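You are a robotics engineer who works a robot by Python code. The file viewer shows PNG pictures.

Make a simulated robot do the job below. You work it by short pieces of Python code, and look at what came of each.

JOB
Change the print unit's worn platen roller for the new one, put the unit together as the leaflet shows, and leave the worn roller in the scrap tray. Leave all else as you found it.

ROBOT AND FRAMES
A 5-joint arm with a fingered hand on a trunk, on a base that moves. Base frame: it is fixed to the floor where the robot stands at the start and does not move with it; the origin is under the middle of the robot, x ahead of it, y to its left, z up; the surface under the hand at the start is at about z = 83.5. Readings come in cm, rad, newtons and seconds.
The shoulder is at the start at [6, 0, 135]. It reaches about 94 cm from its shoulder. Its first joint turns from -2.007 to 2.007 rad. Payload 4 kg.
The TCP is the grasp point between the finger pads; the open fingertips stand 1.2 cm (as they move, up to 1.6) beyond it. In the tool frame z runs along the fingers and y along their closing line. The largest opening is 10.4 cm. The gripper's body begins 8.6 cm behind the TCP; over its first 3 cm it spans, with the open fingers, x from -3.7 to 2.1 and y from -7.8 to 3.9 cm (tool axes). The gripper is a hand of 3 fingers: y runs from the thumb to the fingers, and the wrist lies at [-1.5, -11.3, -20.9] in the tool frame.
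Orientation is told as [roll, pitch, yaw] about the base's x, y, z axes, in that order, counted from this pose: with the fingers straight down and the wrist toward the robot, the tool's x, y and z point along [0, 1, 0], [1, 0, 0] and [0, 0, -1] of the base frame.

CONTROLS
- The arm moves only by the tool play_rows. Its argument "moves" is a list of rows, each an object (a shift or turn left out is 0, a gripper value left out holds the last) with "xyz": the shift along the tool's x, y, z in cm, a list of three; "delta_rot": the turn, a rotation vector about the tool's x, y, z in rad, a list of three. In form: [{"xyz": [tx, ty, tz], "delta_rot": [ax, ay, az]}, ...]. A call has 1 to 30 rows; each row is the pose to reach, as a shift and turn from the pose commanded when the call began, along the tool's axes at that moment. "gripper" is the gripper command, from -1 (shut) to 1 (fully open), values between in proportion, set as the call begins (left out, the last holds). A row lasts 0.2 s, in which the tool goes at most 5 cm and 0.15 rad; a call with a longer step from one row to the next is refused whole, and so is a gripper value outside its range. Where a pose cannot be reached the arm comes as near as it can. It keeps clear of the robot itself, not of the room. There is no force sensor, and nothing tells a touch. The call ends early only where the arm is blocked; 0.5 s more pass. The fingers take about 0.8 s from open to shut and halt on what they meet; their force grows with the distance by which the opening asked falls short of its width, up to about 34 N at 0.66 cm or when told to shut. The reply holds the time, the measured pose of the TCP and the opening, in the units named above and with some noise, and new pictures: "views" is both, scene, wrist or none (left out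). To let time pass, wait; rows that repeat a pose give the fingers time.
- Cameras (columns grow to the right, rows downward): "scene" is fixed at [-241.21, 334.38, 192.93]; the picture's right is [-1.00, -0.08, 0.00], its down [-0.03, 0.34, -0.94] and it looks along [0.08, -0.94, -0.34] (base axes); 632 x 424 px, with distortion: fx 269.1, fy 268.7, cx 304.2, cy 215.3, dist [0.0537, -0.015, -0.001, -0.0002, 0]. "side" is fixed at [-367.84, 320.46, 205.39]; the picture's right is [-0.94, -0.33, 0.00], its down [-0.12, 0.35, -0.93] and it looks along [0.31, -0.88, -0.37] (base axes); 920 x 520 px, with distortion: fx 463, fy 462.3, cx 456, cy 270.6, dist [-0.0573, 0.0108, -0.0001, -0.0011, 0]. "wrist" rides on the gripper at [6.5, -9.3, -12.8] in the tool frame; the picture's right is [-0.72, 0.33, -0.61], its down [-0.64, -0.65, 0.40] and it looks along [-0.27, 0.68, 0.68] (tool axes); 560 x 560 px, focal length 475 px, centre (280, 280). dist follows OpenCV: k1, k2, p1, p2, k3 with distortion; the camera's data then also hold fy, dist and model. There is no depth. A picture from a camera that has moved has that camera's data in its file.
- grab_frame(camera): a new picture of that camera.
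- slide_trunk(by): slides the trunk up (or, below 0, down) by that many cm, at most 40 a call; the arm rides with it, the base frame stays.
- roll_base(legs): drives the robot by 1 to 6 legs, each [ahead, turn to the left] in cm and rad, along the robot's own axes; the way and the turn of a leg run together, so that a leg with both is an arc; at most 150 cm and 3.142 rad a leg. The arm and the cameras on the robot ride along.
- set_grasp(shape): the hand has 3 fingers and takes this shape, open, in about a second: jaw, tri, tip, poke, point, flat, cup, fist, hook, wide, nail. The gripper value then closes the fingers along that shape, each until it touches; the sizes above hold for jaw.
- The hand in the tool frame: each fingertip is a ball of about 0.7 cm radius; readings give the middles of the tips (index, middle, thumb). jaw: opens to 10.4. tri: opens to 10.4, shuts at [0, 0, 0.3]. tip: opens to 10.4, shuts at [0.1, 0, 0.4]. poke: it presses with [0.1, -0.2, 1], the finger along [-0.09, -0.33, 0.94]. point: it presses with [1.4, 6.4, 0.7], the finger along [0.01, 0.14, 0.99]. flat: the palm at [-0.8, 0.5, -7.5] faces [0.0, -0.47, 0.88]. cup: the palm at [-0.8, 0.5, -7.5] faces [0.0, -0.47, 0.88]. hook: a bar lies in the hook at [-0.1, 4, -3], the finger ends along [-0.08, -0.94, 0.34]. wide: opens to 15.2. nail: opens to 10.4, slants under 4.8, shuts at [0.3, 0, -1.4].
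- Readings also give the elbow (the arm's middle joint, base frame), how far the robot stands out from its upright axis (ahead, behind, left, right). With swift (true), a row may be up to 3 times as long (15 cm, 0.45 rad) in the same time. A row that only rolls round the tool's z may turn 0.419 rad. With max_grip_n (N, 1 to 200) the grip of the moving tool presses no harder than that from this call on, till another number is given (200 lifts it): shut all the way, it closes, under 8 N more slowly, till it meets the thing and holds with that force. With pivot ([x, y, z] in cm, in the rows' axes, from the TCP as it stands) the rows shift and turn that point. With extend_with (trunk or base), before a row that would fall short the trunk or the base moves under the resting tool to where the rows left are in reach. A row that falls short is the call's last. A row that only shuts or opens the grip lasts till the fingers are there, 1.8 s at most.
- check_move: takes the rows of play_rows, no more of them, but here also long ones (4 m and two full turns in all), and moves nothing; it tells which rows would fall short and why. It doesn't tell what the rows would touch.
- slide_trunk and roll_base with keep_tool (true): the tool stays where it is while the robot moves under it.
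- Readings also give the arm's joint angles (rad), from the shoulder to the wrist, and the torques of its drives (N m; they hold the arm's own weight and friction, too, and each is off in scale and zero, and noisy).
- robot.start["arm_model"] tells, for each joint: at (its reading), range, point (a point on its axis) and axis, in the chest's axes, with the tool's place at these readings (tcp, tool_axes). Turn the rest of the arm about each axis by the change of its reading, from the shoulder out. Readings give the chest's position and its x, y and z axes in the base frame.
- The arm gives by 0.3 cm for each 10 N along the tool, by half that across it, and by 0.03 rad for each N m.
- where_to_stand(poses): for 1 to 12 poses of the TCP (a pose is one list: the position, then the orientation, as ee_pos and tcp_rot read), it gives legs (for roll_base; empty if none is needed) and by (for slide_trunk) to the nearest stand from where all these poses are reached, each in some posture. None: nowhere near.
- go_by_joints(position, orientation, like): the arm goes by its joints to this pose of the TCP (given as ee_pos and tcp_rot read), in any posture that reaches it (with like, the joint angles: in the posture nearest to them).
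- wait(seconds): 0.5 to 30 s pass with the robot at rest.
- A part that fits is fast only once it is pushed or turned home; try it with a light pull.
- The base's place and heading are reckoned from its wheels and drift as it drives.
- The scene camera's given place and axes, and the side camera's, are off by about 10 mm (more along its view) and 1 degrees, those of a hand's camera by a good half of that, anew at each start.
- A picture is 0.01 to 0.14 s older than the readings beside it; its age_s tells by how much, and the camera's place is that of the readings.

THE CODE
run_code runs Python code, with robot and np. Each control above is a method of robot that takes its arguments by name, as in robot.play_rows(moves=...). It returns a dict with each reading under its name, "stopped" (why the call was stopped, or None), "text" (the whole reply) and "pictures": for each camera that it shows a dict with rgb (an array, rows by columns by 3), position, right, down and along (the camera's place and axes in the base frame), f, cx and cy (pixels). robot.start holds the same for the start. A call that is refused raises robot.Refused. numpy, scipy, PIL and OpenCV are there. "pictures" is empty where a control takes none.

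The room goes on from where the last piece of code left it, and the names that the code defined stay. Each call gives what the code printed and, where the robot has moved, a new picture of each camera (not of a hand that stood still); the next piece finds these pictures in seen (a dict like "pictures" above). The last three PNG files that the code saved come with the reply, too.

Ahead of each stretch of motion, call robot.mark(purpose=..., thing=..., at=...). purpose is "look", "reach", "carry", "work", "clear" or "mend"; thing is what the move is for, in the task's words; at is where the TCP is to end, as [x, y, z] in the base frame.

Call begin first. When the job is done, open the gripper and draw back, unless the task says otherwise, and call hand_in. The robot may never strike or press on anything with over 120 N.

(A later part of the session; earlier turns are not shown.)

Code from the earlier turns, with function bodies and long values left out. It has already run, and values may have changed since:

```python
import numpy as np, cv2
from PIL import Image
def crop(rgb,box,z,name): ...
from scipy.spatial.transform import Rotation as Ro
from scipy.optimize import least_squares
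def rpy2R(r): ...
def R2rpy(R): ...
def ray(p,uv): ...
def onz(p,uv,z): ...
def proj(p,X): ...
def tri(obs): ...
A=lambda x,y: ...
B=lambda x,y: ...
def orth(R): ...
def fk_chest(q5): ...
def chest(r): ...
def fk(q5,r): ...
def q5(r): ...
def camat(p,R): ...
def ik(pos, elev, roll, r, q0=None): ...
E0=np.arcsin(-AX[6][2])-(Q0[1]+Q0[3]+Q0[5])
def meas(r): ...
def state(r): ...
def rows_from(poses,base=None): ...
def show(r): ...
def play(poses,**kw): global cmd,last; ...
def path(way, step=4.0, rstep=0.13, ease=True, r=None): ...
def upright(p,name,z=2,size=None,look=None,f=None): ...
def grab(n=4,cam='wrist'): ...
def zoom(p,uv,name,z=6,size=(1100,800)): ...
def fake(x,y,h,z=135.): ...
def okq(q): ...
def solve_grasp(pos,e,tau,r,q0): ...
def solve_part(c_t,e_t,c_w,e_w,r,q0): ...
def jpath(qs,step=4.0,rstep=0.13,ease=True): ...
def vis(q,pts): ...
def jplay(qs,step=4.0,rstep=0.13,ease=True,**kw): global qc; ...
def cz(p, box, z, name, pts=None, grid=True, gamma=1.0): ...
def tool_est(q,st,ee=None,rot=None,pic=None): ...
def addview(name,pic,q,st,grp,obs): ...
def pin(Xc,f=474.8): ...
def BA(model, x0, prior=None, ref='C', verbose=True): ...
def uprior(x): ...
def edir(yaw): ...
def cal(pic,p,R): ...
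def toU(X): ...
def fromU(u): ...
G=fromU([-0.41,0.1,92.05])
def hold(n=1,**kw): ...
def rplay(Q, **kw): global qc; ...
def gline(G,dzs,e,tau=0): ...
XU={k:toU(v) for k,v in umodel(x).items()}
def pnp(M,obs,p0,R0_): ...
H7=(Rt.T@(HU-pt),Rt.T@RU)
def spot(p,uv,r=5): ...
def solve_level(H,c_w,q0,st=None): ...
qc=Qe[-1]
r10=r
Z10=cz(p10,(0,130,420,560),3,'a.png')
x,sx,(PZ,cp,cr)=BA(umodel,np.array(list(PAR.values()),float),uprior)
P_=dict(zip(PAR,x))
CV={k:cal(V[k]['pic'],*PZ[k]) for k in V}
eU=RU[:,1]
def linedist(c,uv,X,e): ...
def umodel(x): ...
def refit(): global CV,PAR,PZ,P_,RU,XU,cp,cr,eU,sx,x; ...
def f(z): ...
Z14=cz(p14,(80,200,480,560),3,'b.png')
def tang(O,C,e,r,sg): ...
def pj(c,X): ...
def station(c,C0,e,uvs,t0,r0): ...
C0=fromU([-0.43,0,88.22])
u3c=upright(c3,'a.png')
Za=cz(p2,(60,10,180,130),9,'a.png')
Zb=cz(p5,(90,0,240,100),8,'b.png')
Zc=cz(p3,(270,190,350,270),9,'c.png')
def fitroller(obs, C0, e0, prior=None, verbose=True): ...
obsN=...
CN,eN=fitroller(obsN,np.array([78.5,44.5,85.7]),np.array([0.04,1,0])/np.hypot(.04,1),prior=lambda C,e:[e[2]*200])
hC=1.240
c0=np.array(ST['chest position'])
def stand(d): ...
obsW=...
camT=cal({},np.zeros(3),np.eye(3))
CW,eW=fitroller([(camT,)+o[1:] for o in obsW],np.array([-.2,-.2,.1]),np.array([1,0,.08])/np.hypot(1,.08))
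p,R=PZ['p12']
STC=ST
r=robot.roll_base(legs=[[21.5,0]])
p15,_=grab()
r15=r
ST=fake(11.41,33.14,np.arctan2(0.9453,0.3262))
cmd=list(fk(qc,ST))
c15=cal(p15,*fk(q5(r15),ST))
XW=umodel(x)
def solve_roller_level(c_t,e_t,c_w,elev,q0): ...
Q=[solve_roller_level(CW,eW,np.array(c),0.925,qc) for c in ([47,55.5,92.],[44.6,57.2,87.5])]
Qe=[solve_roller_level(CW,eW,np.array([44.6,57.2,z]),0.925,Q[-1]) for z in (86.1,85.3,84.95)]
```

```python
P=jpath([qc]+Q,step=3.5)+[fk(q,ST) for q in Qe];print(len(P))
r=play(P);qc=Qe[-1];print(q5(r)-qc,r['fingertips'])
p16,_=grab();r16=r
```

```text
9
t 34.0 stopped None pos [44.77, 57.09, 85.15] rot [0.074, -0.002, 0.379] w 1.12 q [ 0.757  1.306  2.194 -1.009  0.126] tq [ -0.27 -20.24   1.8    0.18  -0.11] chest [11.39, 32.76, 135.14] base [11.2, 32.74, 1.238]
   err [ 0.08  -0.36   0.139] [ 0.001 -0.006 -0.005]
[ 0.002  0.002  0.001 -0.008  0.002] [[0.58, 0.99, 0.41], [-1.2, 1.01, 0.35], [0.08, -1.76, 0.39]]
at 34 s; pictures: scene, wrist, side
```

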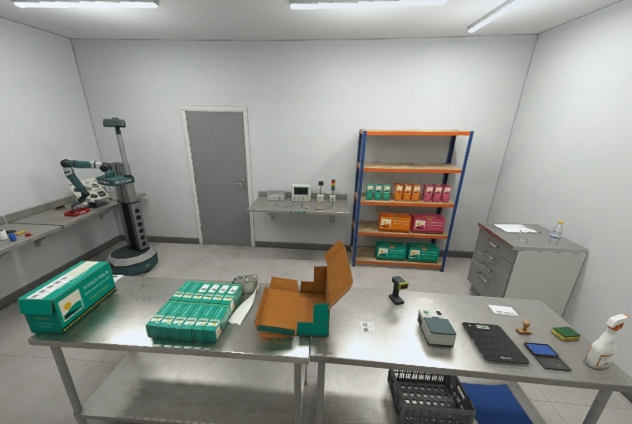

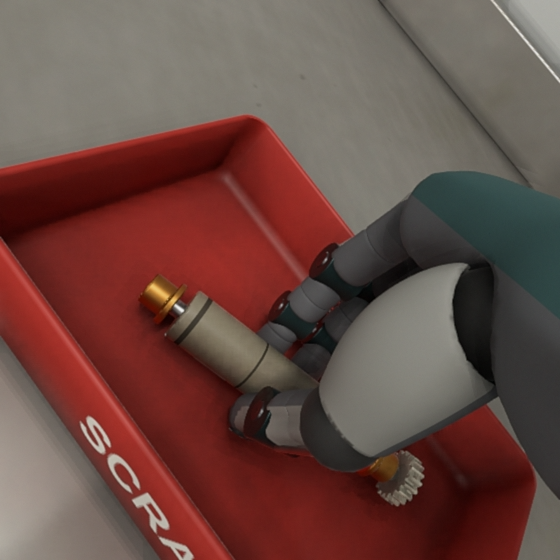

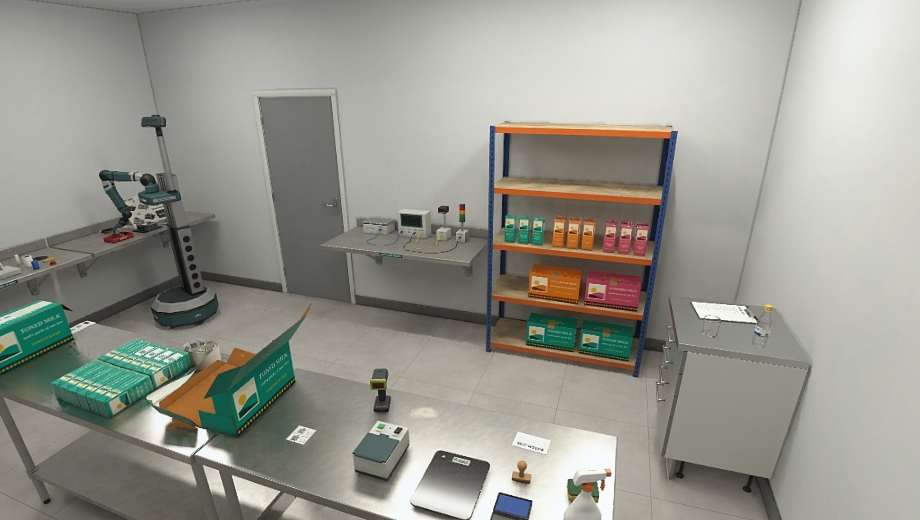

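```python
pL=fk(qc,ST)[0];elL=E0+qc[1:4].sum()
ups=[ik(pL+[0,0,dz],elL,qc[4],ST,qc)[0] for dz in (0.15,0.25,1.5,4.5)]
robot.mark(purpose='clear',thing='worn platen roller',at=(pL+[0,0,4.5]).tolist())
r=rplay(ups,gripper=-0.3);p17,_=grab();r17=r
eN=edir(-0.10)
GN=np.array([79.2,44.35,85.85])
qm=ik(np.array([56,52,94.]),0.92,0.15,ST,qc)[0]
qp,e=solve_grasp(GN+[-0.5,0,5.0],eN,0,ST,np.array([1.2,1.3,1.2,-.2,.15]));print(qp)
qm2,e=solve_grasp(GN+[-7,1,8],eN,0,ST,qp)
robot.mark(purpose='reach',thing='new platen roller',at=GN.tolist())
r=jplay([qm,qm2,qp],step=4.2);p18,_=grab();r18=r
Image.fromarray(p17['rgb']).save('a.png');Z18=cz(p18,(40,220,440,560),3,'b.png',gamma=0.7)
```

```text
t 35.3 stopped None pos [44.95, 57.26, 89.34] rot [0.075, 0.001, 0.379] w 3.78 q [ 0.756  1.166  2.299 -0.972  0.129] tq [ -0.51 -21.63   0.39  -0.65  -0.01] chest [11.44, 32.79, 135.12] base [11.2, 32.74, 1.238]
   err [ 0.26  -0.19  -0.171] [ 0.001 -0.002 -0.005]
   dq [ 0.001  0.005 -0.006 -0.003  0.005] fk-cmd [ 0.128  0.038 -0.139] tips [[0.6, 2.44, 0.38], [-1.15, 2.56, 0.26], [0.1, -2.74, 0.29]]
[ 1.187  1.287  1.361 -0.161  0.19 ]
rows 11
t 37.9 stopped None pos [78.85, 44.3, 90.85] rot [0.117, 0.002, -0.101] w 3.76 q [ 1.185  1.29   1.354 -0.157  0.194] tq [ -0.33 -31.97  -3.89  -0.82  -0.07] chest [11.42, 32.76, 135.13] base [11.2, 32.74, 1.238]
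   err [ 0.15 -0.05 -0.  ] [ 0.002  0.002 -0.001]
   dq [-0.002  0.003 -0.007  0.004  0.004]  fk-meas [-0.022  0.181 -0.005]
at 38 s; pictures: scene, wrist, side, a.png, b.png
```

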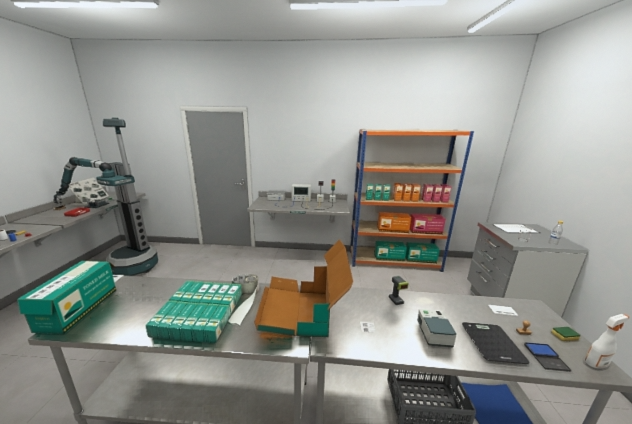

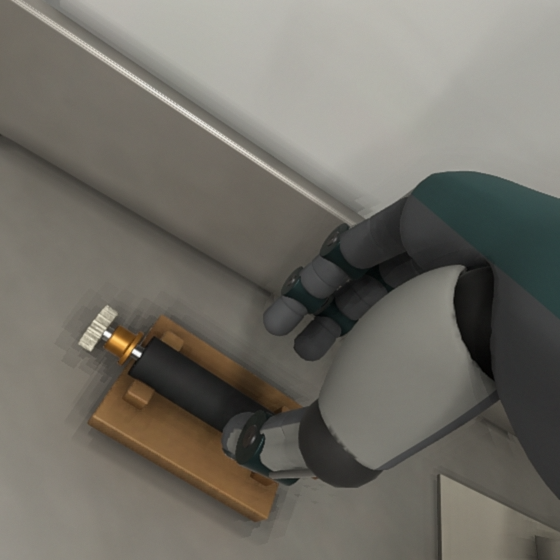

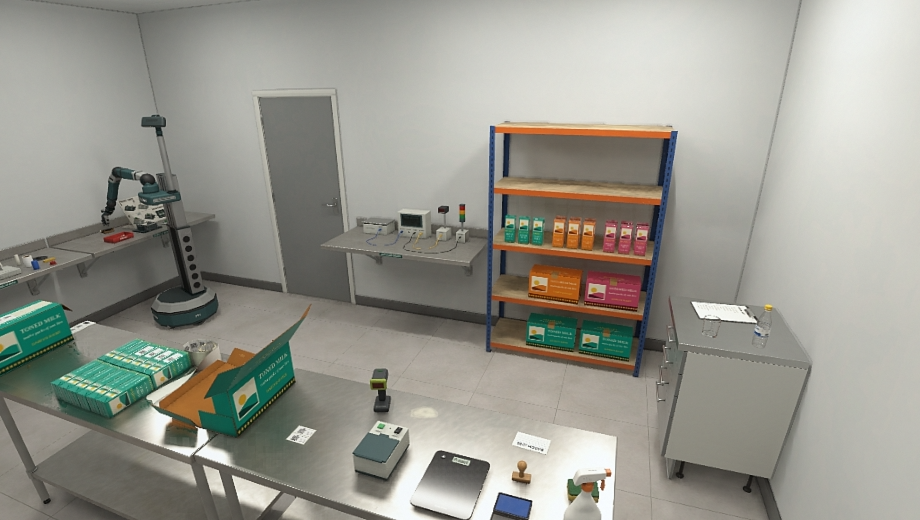

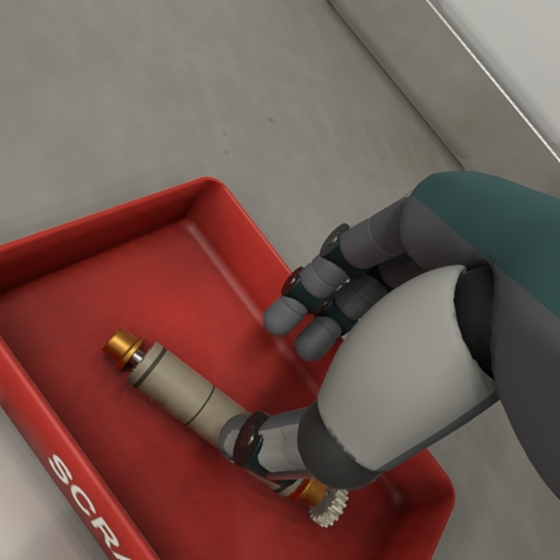

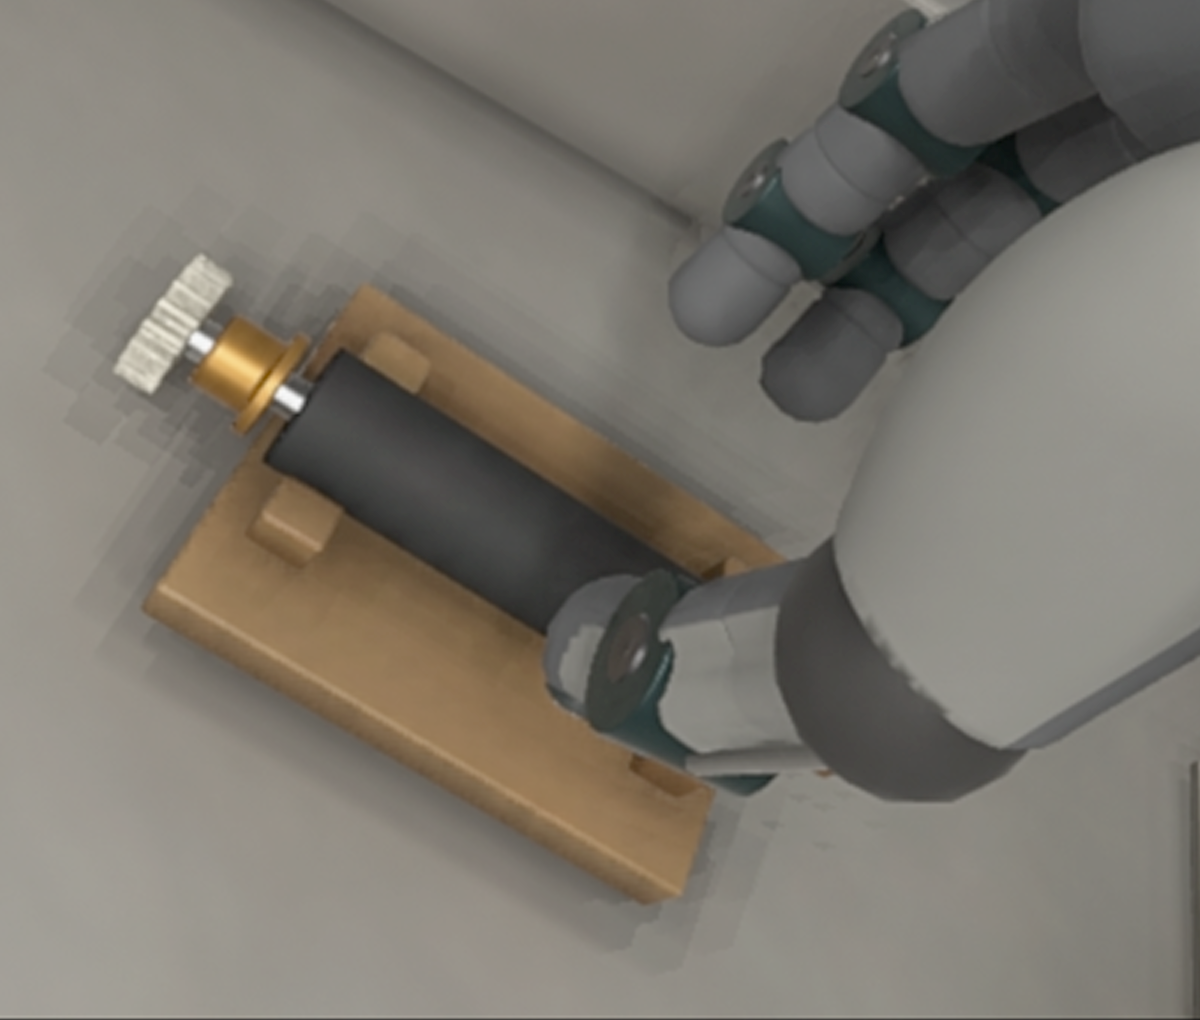

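```python
c18=cal(p18,*fk(q5(r18),ST))
Z15=cz(p15,(255,115,395,255),8,'a.png',gamma=0.7)
obs18=[(c18,Z18(*u),t,r) for u,t,r in [((341,348),4.3,1.),((263,460),4.3,1.),((520,463),None,1.),((690,573),None,1.),((400,548),None,1.),((540,634),None,1.),((303,337),4.78,.82),((238,433),4.78,.82),((236,316),5.78,.5),((191,381),5.78,.5)]]
CN2,eN2=fitroller(obs18,CN,eN,prior=lambda C,e:[e[2]*300]);print(CN2,eN2)
CN2,eN2=fitroller(obs18,CN,eN,prior=lambda C,e:[e[2]*300,(C[2]-85.5)*20]);print(CN2,eN2)
print([onz(c18,Z18(*u),84.5) for u in [(161,587),(683,893),(367,282)]])
```

```text
res [-0.4 -0.6 -1.1  0.4 -0.2 -0.3 -0.  -0.3  0.8  0.5  0.3 -0.  -0.4  1.2  0.7 -1.3  0. ] sd [0.062 0.011 0.118 0.003 0.002]
[79.476 44.432 85.35 ] [0.087 0.996 0.   ]
 res [-0.2 -0.7 -1.1  0.5 -0.5 -0.5 -0.3 -0.6  0.9  0.4  0.3  0.1 -0.5  1.1  0.6 -1.3  0.  -0.1] sd [0.015 0.009 0.024 0.003 0.002]
[79.401 44.439 85.493] [0.088 0.996 0.   ]
[array([76.867, 49.125, 84.5  ]), array([76.121, 40.186, 84.5  ]), array([82.791, 48.61 , 84.5  ])]
at 38 s; pictures: a.png
```

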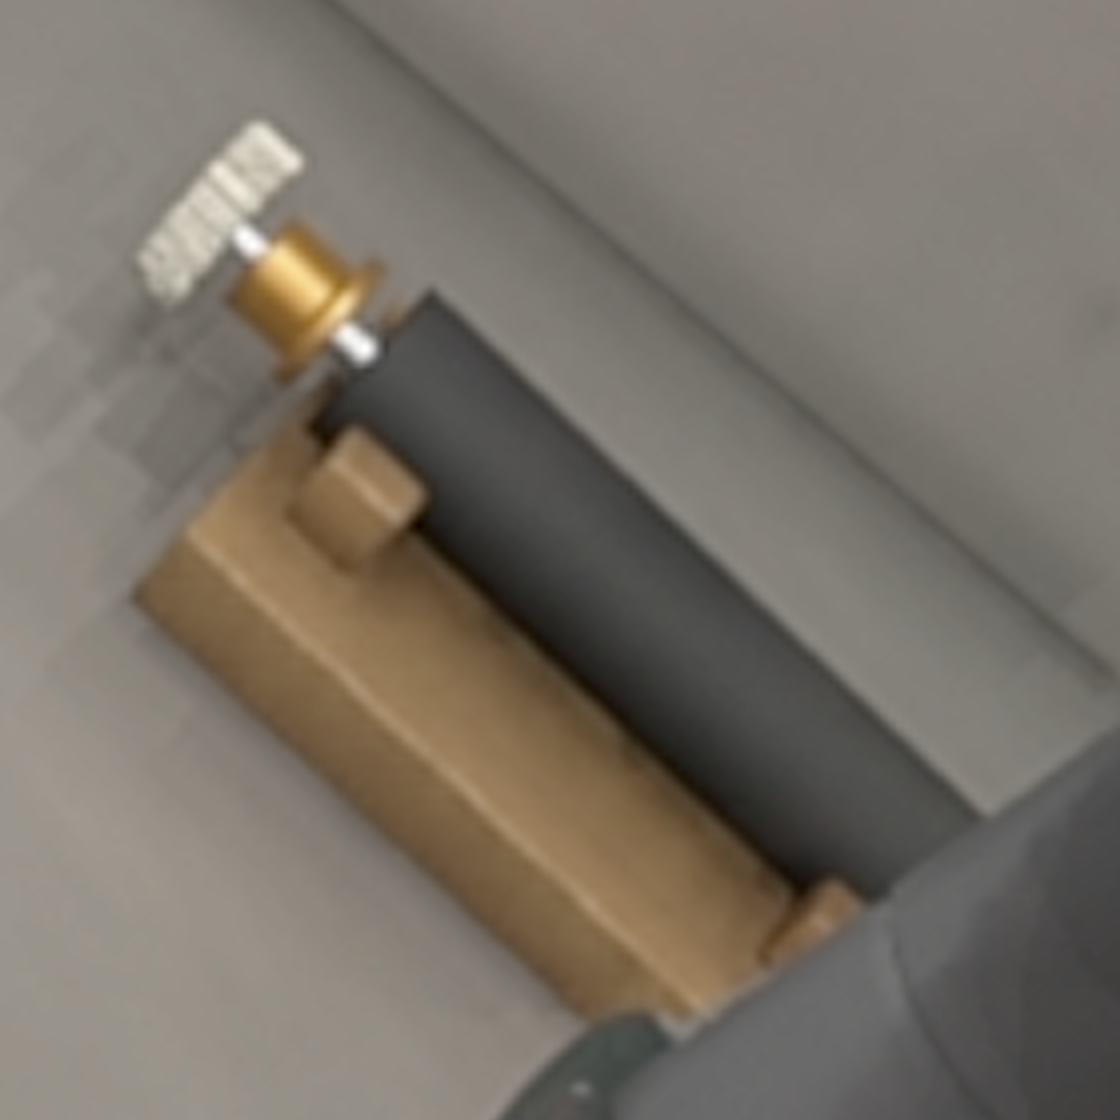

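```python
eN=edir(-0.088);nN=np.array([eN[1],-eN[0],0])
GN=np.array([79.42,44.44,85.87])+0.1*nN+0.2*eN
Q=gline(GN,[3.3,1.7,0.6,0],eN)
r=rplay(Q);p19,_=grab();r19=r
c19=cal(p19,*fk(q5(r19),ST))
Z19=cz(p19,(80,200,480,560),3,'a.png',gamma=0.7,pts=pj(c19,np.array([tang(c19['position'],CN2+t*eN,eN,rr,sg) for t,rr in ((4.3,1),(2,1),(5.78,.5),(-5.78,.5)) for sg in (1,-1)]))-.5)
```

```text
t 39.1 stopped None pos [79.54, 44.18, 85.94] rot [0.11, -0.005, -0.092] w 3.77 q [ 1.185  1.442  1.192 -0.152  0.18 ] tq [  0.49 -29.01  -3.23  -0.27  -0.11] chest [11.37, 32.77, 135.13] base [11.2, 32.74, 1.238]
   err [ 0.003 -0.45   0.07 ] [ 0.    -0.005 -0.004]
   dq [ 0.002  0.001 -0.001 -0.005 -0.   ] fk-cmd [ 0.157 -0.147  0.058] tips [[0.6, 2.44, 0.38], [-1.14, 2.5, 0.3], [-0.05, -2.58, 0.29]]
at 39 s; pictures: scene, wrist, side, a.png
```

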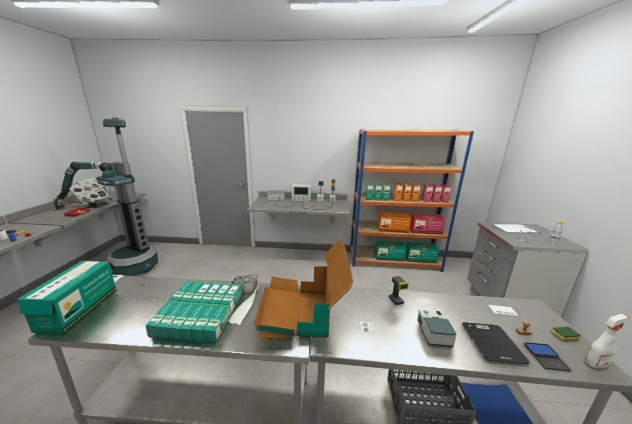

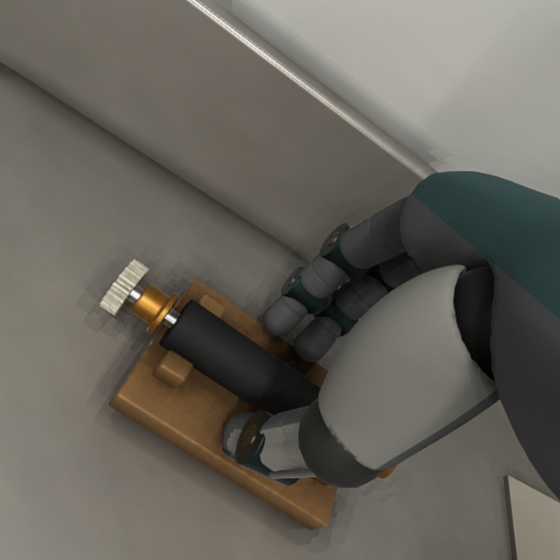

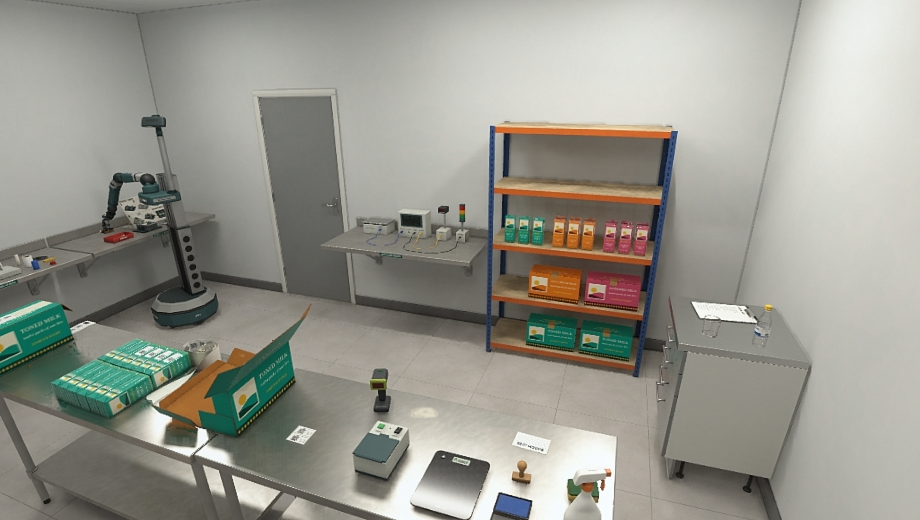

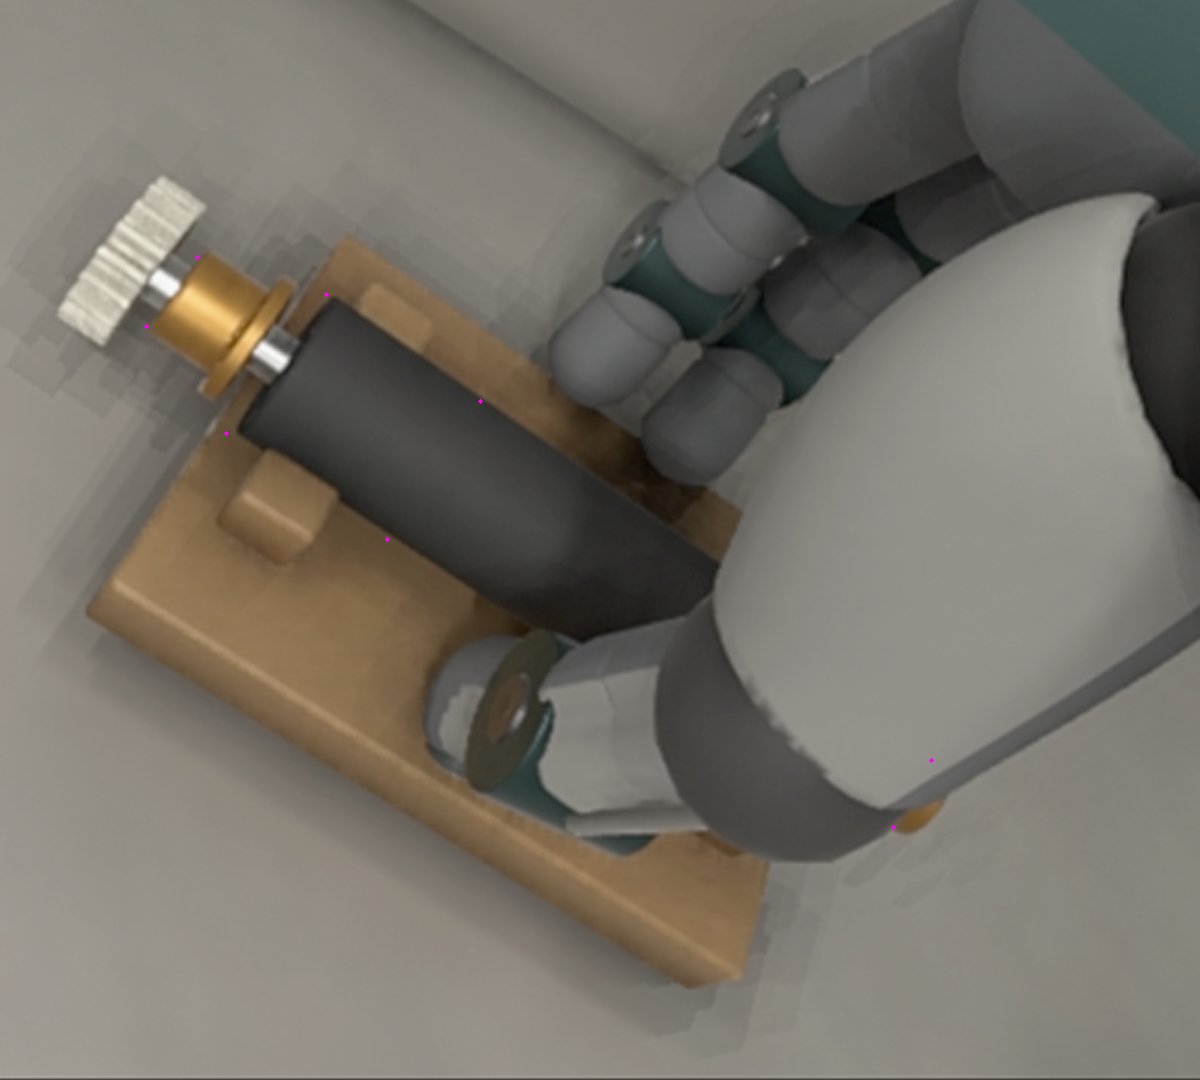

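```python
r=rplay(gline(GN,[0.08],eN),gripper=-1,max_grip_n=18)
if abs(r['fingertips'][2][1])>2.2: r=hold(1)
print(r['fingertips'],r['grip_width'])
p20,_=grab();r20=r
Image.fromarray(p20['rgb']).save('a.png')
```

```text
t 40.8 stopped None pos [79.49, 44.24, 85.92] rot [0.11, -0.003, -0.092] w 1.41 q [ 1.185  1.44   1.196 -0.152  0.18 ] tq [ -0.47 -29.29  -3.62  -0.43  -0.01] chest [11.38, 32.77, 135.12] base [11.2, 32.74, 1.238]
   err [-0.047 -0.39  -0.03 ] [ 0.    -0.003 -0.004]
   dq [ 0.002  0.001  0.    -0.005 -0.   ] fk-cmd [ 0.056 -0.153 -0.018] tips [[0.58, 0.93, 0.38], [-1.11, 0.92, 0.38], [-0.06, -2.09, 0.29]]
[[0.58, 0.93, 0.38], [-1.11, 0.92, 0.38], [-0.06, -2.09, 0.29]] 1.41
at 41 s; pictures: scene, wrist, side, a.png
```

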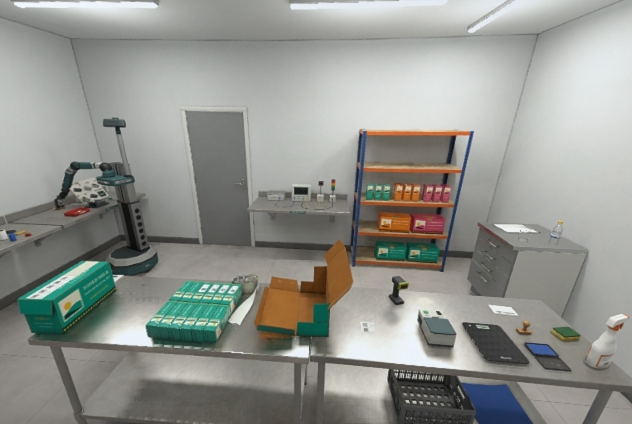

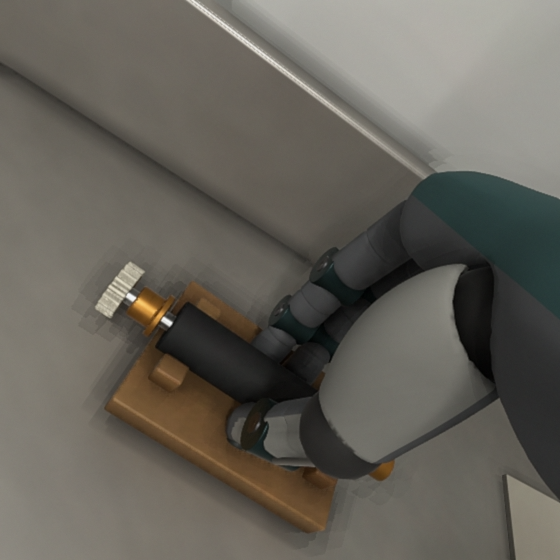

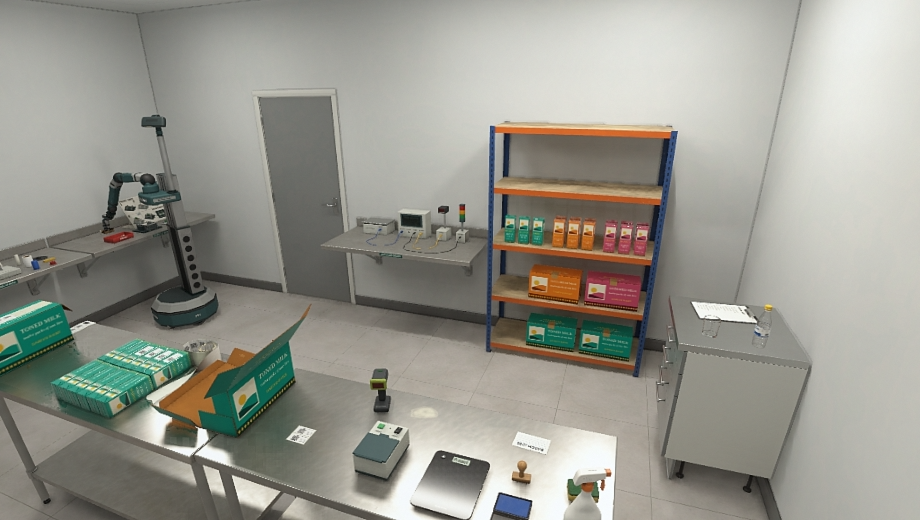

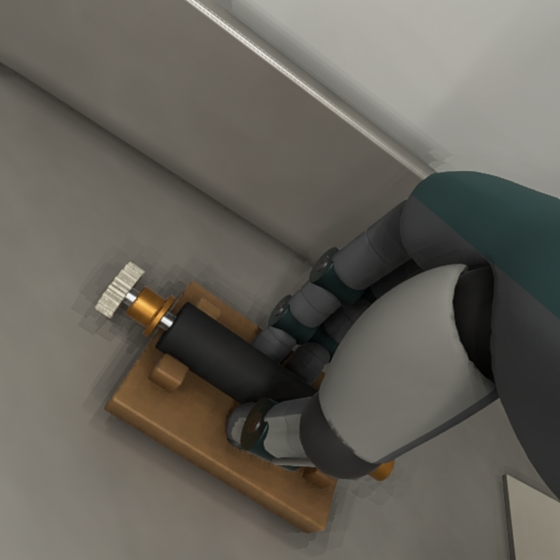

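```python
robot.mark(purpose='carry',thing='new platen roller',at=(GN+[-1,0,5.5]).tolist())
Q=gline(GN,[0.5,1.2,2.2,3.6],eN)+gline(GN+[-1,0,0],[5.5],eN)
r=rplay(Q);p21,_=grab();r21=r
Z21=cz(p21,(80,230,420,500),4,'a.png',gamma=0.7)
```

```text
t 42.3 stopped None pos [78.46, 44.12, 91.45] rot [0.11, -0.005, -0.092] w 1.18 q [ 1.185  1.269  1.384 -0.171  0.182] tq [ -0.57 -31.34  -4.77  -0.75  -0.01] chest [11.4, 32.76, 135.12] base [11.2, 32.74, 1.238]
   err [-0.077 -0.51   0.08 ] [-0.    -0.005 -0.004]
   dq [ 0.003 -0.002  0.007 -0.011  0.001] fk-cmd [-0.019 -0.204  0.043] tips [[0.64, 0.82, 0.41], [-1.11, 0.92, 0.38], [-0.06, -2.05, 0.32]]
at 42 s; pictures: scene, wrist, side, a.png
```

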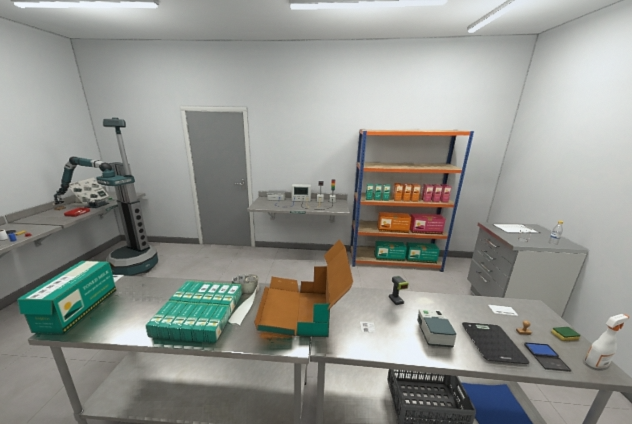

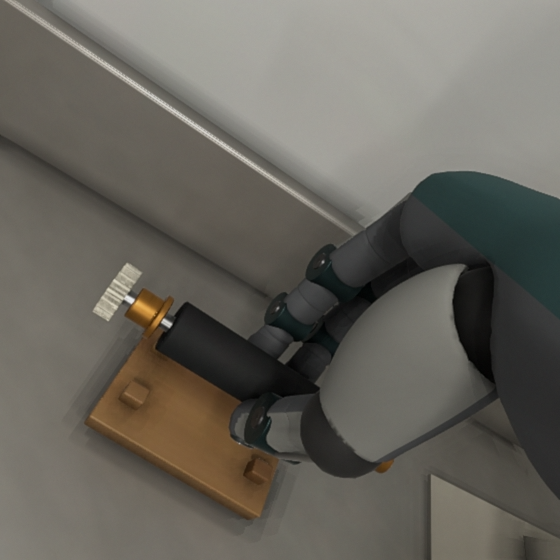

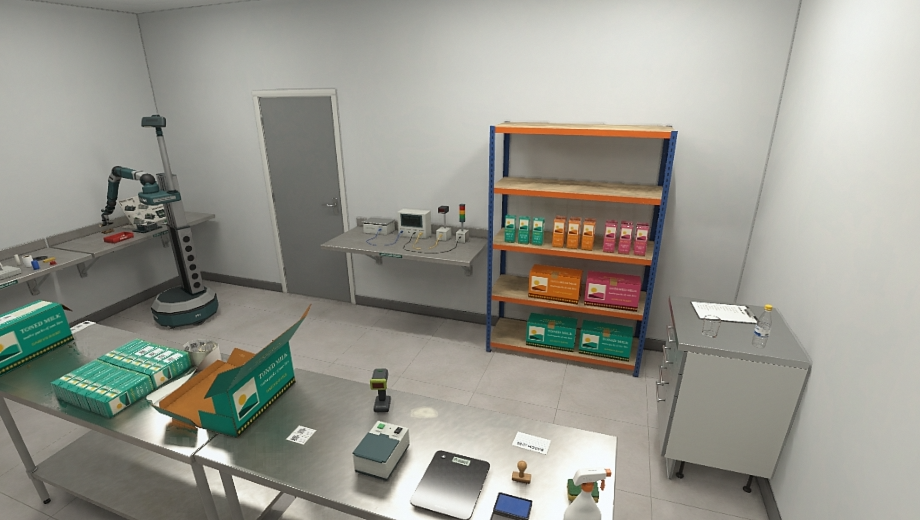

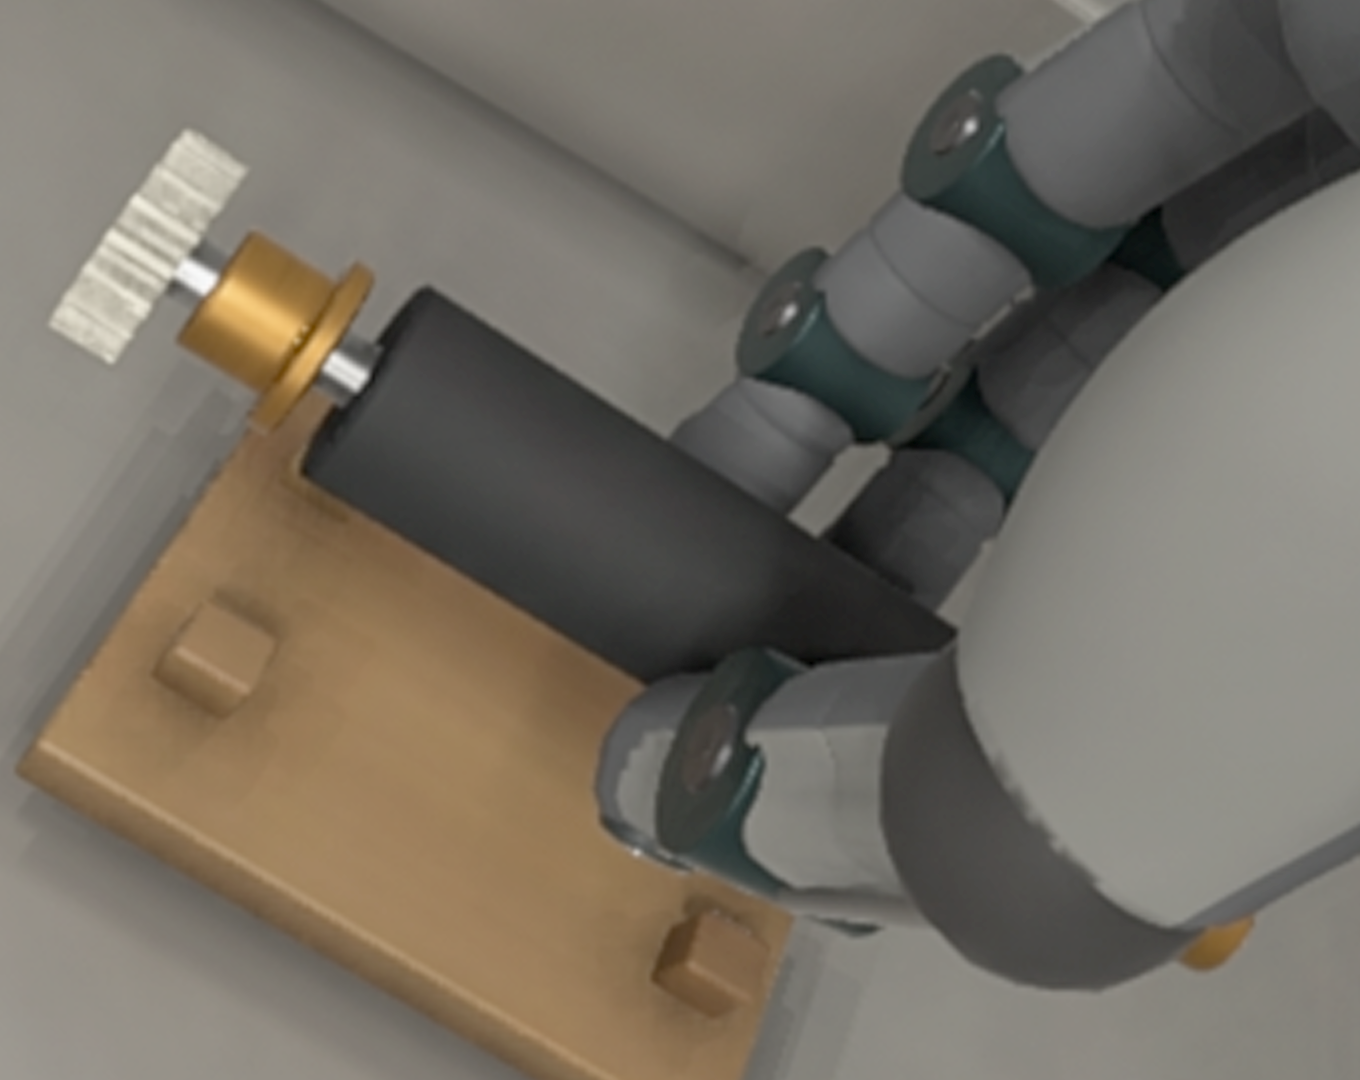

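```python
def circ(C,e,t,r,n=720):
    a=np.cross(e,[0,0,1.]) if abs(e[2])<.9 else np.cross(e,[0,1.,0]);a/=np.linalg.norm(a);b=np.cross(e,a);th=np.linspace(0,2*np.pi,n)
    return C+t*e+r*(np.outer(np.cos(th),a)+np.outer(np.sin(th),b))
def arcres(c,C,e,t,r,uv):
    P=pj(c,circ(C,e,t,r));d=np.linalg.norm(P-uv,axis=1);i=int(d.argmin());tt=P[(i+1)%719]-P[i-1 if i else 718];tt/=np.linalg.norm(tt)
    return tt[0]*(uv[1]-P[i][1])-tt[1]*(uv[0]-P[i][0])
def fit_inhand(Z,pk,arcs,C,e,rr=1.0):
    obs=[(camT,Z(*u),t,(rr if r=='r' else r)) for u,t,r in pk]
    return fitroller(obs,C,e,prior=lambda C,e:[arcres(camT,C,e,t,r,np.array(Z(*u))) for u,t,r in arcs])
pk21=[((427,284),4.29,'r'),((301,469),4.29,'r'),((670,443),None,'r'),((957,630),None,'r'),((450,563),None,'r'),((645,682),None,'r'),((366,265),4.78,.81),((256,430),4.78,.81),((252,229),5.78,.5),((177,341),5.78,.5)]
arcs21=[((1253,925),-5.78,.5),((1240,952),-5.78,.5),((1207,970),-5.78,.5)]
for rr in (1.0,0.97,0.94):
    CH,eH=fit_inhand(Z21,pk21,arcs21,np.array([0,-.4,.3]),np.array([1,0,.1])/np.hypot(1,.1),rr);print(rr,CH,eH)
p,R=fk(q5(r20),ST);print('expected',R.T@(CN2-0.15*nN-p),R.T@eN)
```

```text
res [-0.4 -0.6 -1.   0.9 -0.8 -0.9 -1.2 -1.5  0.2  1.   1.3 -1.5 -0.7  1.7  1.3 -2.3 -0.1  0.3  0.1] sd [0.01  0.029 0.045 0.005 0.009]
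1.0 [-0.102 -0.334  0.353] [ 0.993 -0.035  0.113]
 res [-0.3 -0.2 -0.5  0.9 -0.2 -0.3 -0.6 -0.7  0.5  0.7  1.1 -0.9 -1.   1.2  0.6 -2.2 -0.3  0.2  0.4] sd [0.011 0.03  0.046 0.005 0.008]
0.97 [-0.071 -0.441  0.181] [ 0.995 -0.053  0.085]
 res [-0.1  0.3 -0.   0.9  0.3  0.4 -0.1  0.   0.9  0.4  0.9 -0.4 -1.3  0.6 -0.1 -2.1 -0.5  0.2  0.6] sd [0.012 0.03  0.046 0.005 0.008]
0.94 [-0.035 -0.553  0.001] [ 0.996 -0.071  0.059]
expected [-0.103 -0.339  0.429] [ 0.994 -0.002  0.109]
at 42 s; pictures: none, as the robot has not moved
```

```python
CH,eH=fit_inhand(Z21,pk21,arcs21,np.array([0,-.4,.3]),np.array([1,0,.1])/np.hypot(1,.1),0.99);print(CH,eH)
O10={k:Z10(*v) for k,v in dict(hBL=(362,491),hFL=(194,718),hFR=(950,1149),P0=(647,751),P1=(665,706),hole=(382,557),finL=(442,602),ribL=(340,764)).items()}
HM={k:XU[k]-[0,0,P_['zh']] for k in ('hBL','hBR','hFL','hFR','P0','P1','L1','finL','ribL')};HM['hole']=np.array([1.42,5.41,0])
H10=pnp(HM,O10,H7[0]+[0,0,3],H7[1]);p,R=fk(q5(r10),STC);HP=p+R@H10[0];HR=R@H10[1];print('parked head',HP,Ro.from_matrix(HR).as_euler('xyz'))
for d2 in (-1,0,1,2,3):
    C=stand(d2);q,e=solve_part(CH,eH,C0,-eU,C,[1.1,1.3,1,1.3,-2.95]);print('fit',d2,q,okq(q),R2rpy(fk(q,C)[1]))
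    g=HP+HR@[-.4,0.1,1.85];q,e=solve_grasp(g,HR[:,1],0,C,[1.6,1.2,2,-.8,.1]);q2,e=solve_grasp(G,eU,0,C,[1.1,1.2,2,-.8,.1]);print('      head pick roll',R2rpy(fk(q,C)[1]),'at unit',R2rpy(fk(q2,C)[1]))
```

```text
res [-0.3 -0.5 -0.9  0.9 -0.6 -0.7 -1.  -1.2  0.3  0.9  1.2 -1.3 -0.8  1.5  1.1 -2.3 -0.2  0.3  0.2] sd [0.01  0.029 0.045 0.005 0.008]
[-0.092 -0.369  0.297] [ 0.994 -0.041  0.104]
  res {'hBL': [-0.2, -0.0], 'hFL': [0.2, 0.4], 'hFR': [-0.2, 0.4], 'P0': [-0.2, -0.6], 'P1': [-0.2, -0.1], 'hole': [0.0, -0.8], 'finL': [0.1, 0.3], 'ribL': [0.4, 0.5]} sd [0.011 0.02  0.035 0.007 0.004 0.003]
parked head [50.035  3.012 84.348] [-0.007 -0.006 -0.447]
fit -1 [ 0.991  1.161  1.715  0.525 -2.826] True [0.087 0.397 3.118]
      head pick roll [ 0.067 -0.    -0.447] at unit [0.092 0.    0.021]
fit 0 [ 1.012  1.164  1.71   0.554 -2.848] True [0.088 0.369 3.119]
      head pick roll [ 0.052  0.    -0.447] at unit [0.077 0.    0.021]
fit 1 [ 1.035  1.171  1.696  0.597 -2.871] True [0.09  0.333 3.119]
      head pick roll [ 0.037  0.    -0.447] at unit [ 0.063 -0.     0.021]
fit 2 [ 1.058  1.183  1.669  0.66  -2.896] True [0.092 0.285 3.12 ]
      head pick roll [ 0.022  0.    -0.447] at unit [ 0.047 -0.     0.021]
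fit 3 [ 1.081  1.206  1.62   0.753 -2.921] True [0.095 0.217 3.121]
      head pick roll [ 0.007  0.    -0.447] at unit [0.032 0.    0.021]
at 42 s; pictures: none, as the robot has not moved
```

```python
def onx(uv,xx):
    o,v=ray(camT,uv);return o+v*(xx-o[0])/v[0]
print('shut DIP',onx(Z21(778,312),1.4),'PIP',onx(Z21(956,127),1.6),'thumb IP',onx(Z21(708,750),1.0))
print('open DIP',onx(Z19(640,243),1.4),'PIP',onx(Z19(756,118),1.6),'thumb IP',onx(Z19(510,707),1.0))
for d2 in (3.5,4,4.5):
    C=stand(d2);q,e=solve_part(CH,eH,C0,-eU,C,[1.1,1.3,1,1.3,-2.95]);print('fit',d2,q,okq(q),R2rpy(fk(q,C)[1]))
C=stand(3.8);qh,e=solve_part(CH,eH,C0+[0,0,6.5],-eU,C,[1.1,1.3,1,1.3,-2.95]);print(qh,fk(qh,ST)[0])
q_a=ik(np.array([73,44.5,95.]),1.15,-0.25,ST,qc)[0]
q_b=ik(np.array([63,45,97.]),1.6,-1.45,ST,qc)[0]
P=jpath([qc,q_a,q_b,qh],step=4,rstep=0.14);print(len(P))
for p,R in P[::2]+P[-1:]:print(p,'ends z',(p+R@(CH+6.9*eH))[2].round(1),(p+R@(CH-5.8*eH))[2].round(1),'cam',p+R@cp,'wrist',p+R@[-1.5,-11.3,-20.9])
print(robot.check_move(moves=rows_from(P))['text'])
```

```text
shut DIP [ 1.4    2.005 -0.595] PIP [ 1.6   2.91 -3.05] thumb IP [ 1.    -3.063 -2.053]
open DIP [ 1.4    3.234 -1.164] PIP [ 1.6    4.053 -3.328] thumb IP [ 1.    -3.677 -2.087]
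fit 3.5 [ 1.093  1.224  1.582  0.817 -2.935] True [0.097 0.172 3.121]
fit 4 [ 1.105  1.25   1.529  0.901 -2.949] True [0.099 0.115 3.121]
fit 4.5 [ 1.118  1.29   1.453  1.013 -2.963] True [0.102 0.039 3.122]
[ 1.1    1.067  1.668  0.921 -2.943] [53.454 42.186 94.97 ]
28
[77.737 44.63  92.025] ends z 91.5 91.9 cam [ 68.638  50.671 106.386] wrist [ 67.041  42.076 113.14 ]
[75.78  44.595 93.687] ends z 92.6 94.1 cam [ 66.993  50.675 108.225] wrist [ 67.143  42.621 115.783]
[73.357 44.513 94.95 ] ends z 93.5 95.8 cam [ 64.811  50.422 109.701] wrist [ 66.999  43.304 117.86 ]
[70.804 44.563 95.304] ends z 93.6 96.4 cam [ 62.383  49.971 110.316] wrist [ 66.672  44.266 118.747]
[68.566 44.909 95.875] ends z 94.2 97.1 cam [ 60.192  49.415 111.208] wrist [ 66.335  45.616 119.566]
[66.649 45.32  96.486] ends z 95.1 97.5 cam [ 58.463  48.57  112.233] wrist [ 65.951  47.079 120.217]
[64.939 45.494 96.926] ends z 96.0 97.6 cam [ 57.336  47.259 113.193] wrist [ 65.502  48.275 120.563]
[63.236 45.107 97.02 ] ends z 96.7 97.2 cam [ 56.824  45.34  113.883] wrist [ 64.992  48.785 120.475]
[61.495 44.318 96.849] ends z 97.2 96.5 cam [ 56.894  43.082 114.251] wrist [ 64.451  48.655 120.07 ]
[59.905 43.711 96.639] ends z 97.4 95.9 cam [ 57.511  41.126 114.334] wrist [ 63.923  48.397 119.631]
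[58.39  43.249 96.344] ends z 97.3 95.3 cam [ 58.441  39.55  114.003] wrist [ 63.414  47.978 119.129]
[56.903 42.883 95.969] ends z 96.8 95.0 cam [ 59.425  38.359 113.252] wrist [ 62.927  47.395 118.555]
[55.445 42.575 95.554] ends z 96.0 94.8 cam [ 60.258  37.507 112.187] wrist [ 62.467  46.684 117.927]
[54.076 42.306 95.151] ends z 95.2 94.7 cam [ 60.837  36.926 110.99 ] wrist [ 62.044  45.918 117.292]
[53.454 42.186 94.97 ] ends z 94.7 94.7 cam [ 61.026  36.715 110.406] wrist [ 61.853  45.546 116.991]
would fall short: row 27 (row 27: the arm can't take that pose from this posture; short by 0.7 cm and 6.196 rad; another posture of the arm reaches the last pose; with extend_with the robot looks for a place from which the rows are in reach)
fingertips at the last pose, as now bent (base frame): [[52.6, 41.2, 94.5], [52.5, 43.0, 94.4], [55.4, 41.9, 94.9]]
at 42 s; pictures: scene, wrist, side
```

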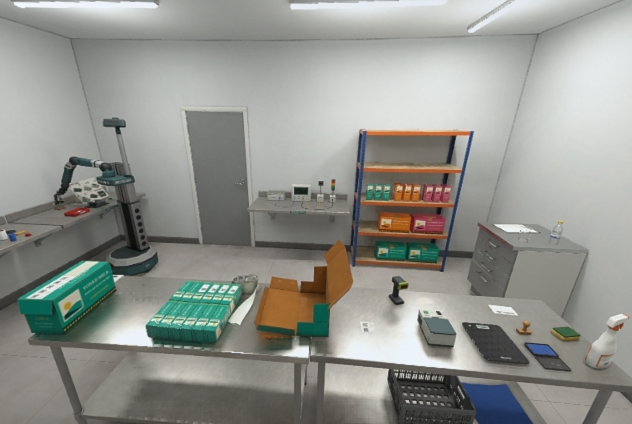

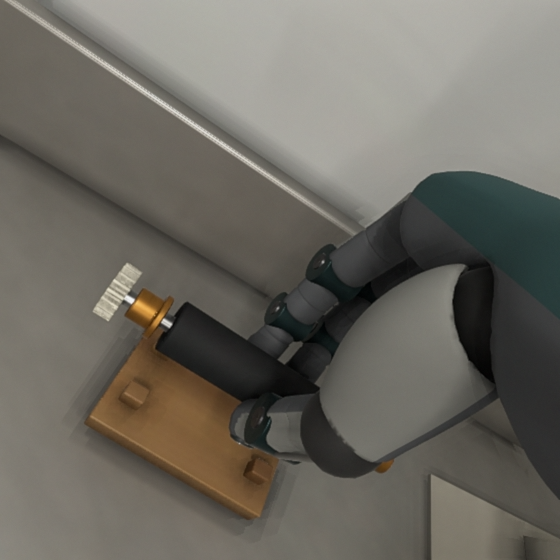

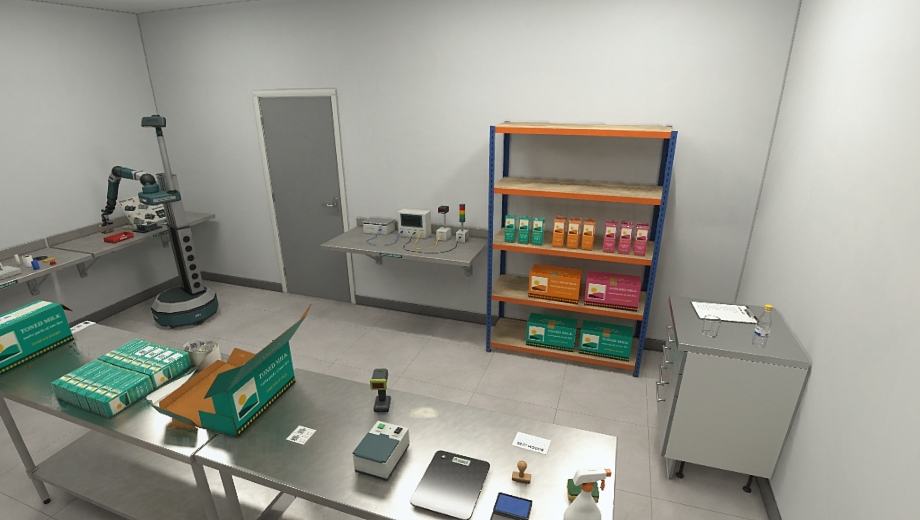

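```python
def rows_from(poses,base=None):
    p0,Rr=base if base is not None else cmd;out=[];prev=np.zeros(3)
    for p,R in poses:
        v=Ro.from_matrix(Rr.T@R).as_rotvec();a=np.linalg.norm(v)
        if a>1e-6:
            w=v*(a-2*np.pi)/a
            if np.linalg.norm(w-prev)<np.linalg.norm(v-prev):v=w
        prev=v;out.append(dict(xyz=(Rr.T@(p-p0)).round(4).tolist(),delta_rot=v.round(5).tolist()))
    return out
rw=rows_from(P);print(np.linalg.norm(np.diff([[0,0,0]]+[a['delta_rot'] for a in rw],axis=0),axis=1))
print(robot.check_move(moves=rw)['text'])
```

```text
[0.078 0.088 0.097 0.105 0.113 0.12  0.126 0.131 0.136 0.14  0.143 0.145 0.146 0.146 0.146 0.145 0.145 0.145 0.144 0.143 0.14  0.137 0.134 0.129
 0.124 0.117 0.109 0.1  ]
every row is in reach
fingertips at the last pose, as now bent (base frame): [[52.6, 41.2, 94.5], [52.5, 43.0, 94.4], [55.4, 41.9, 94.9]]
at 42 s; pictures: scene, wrist, side
```

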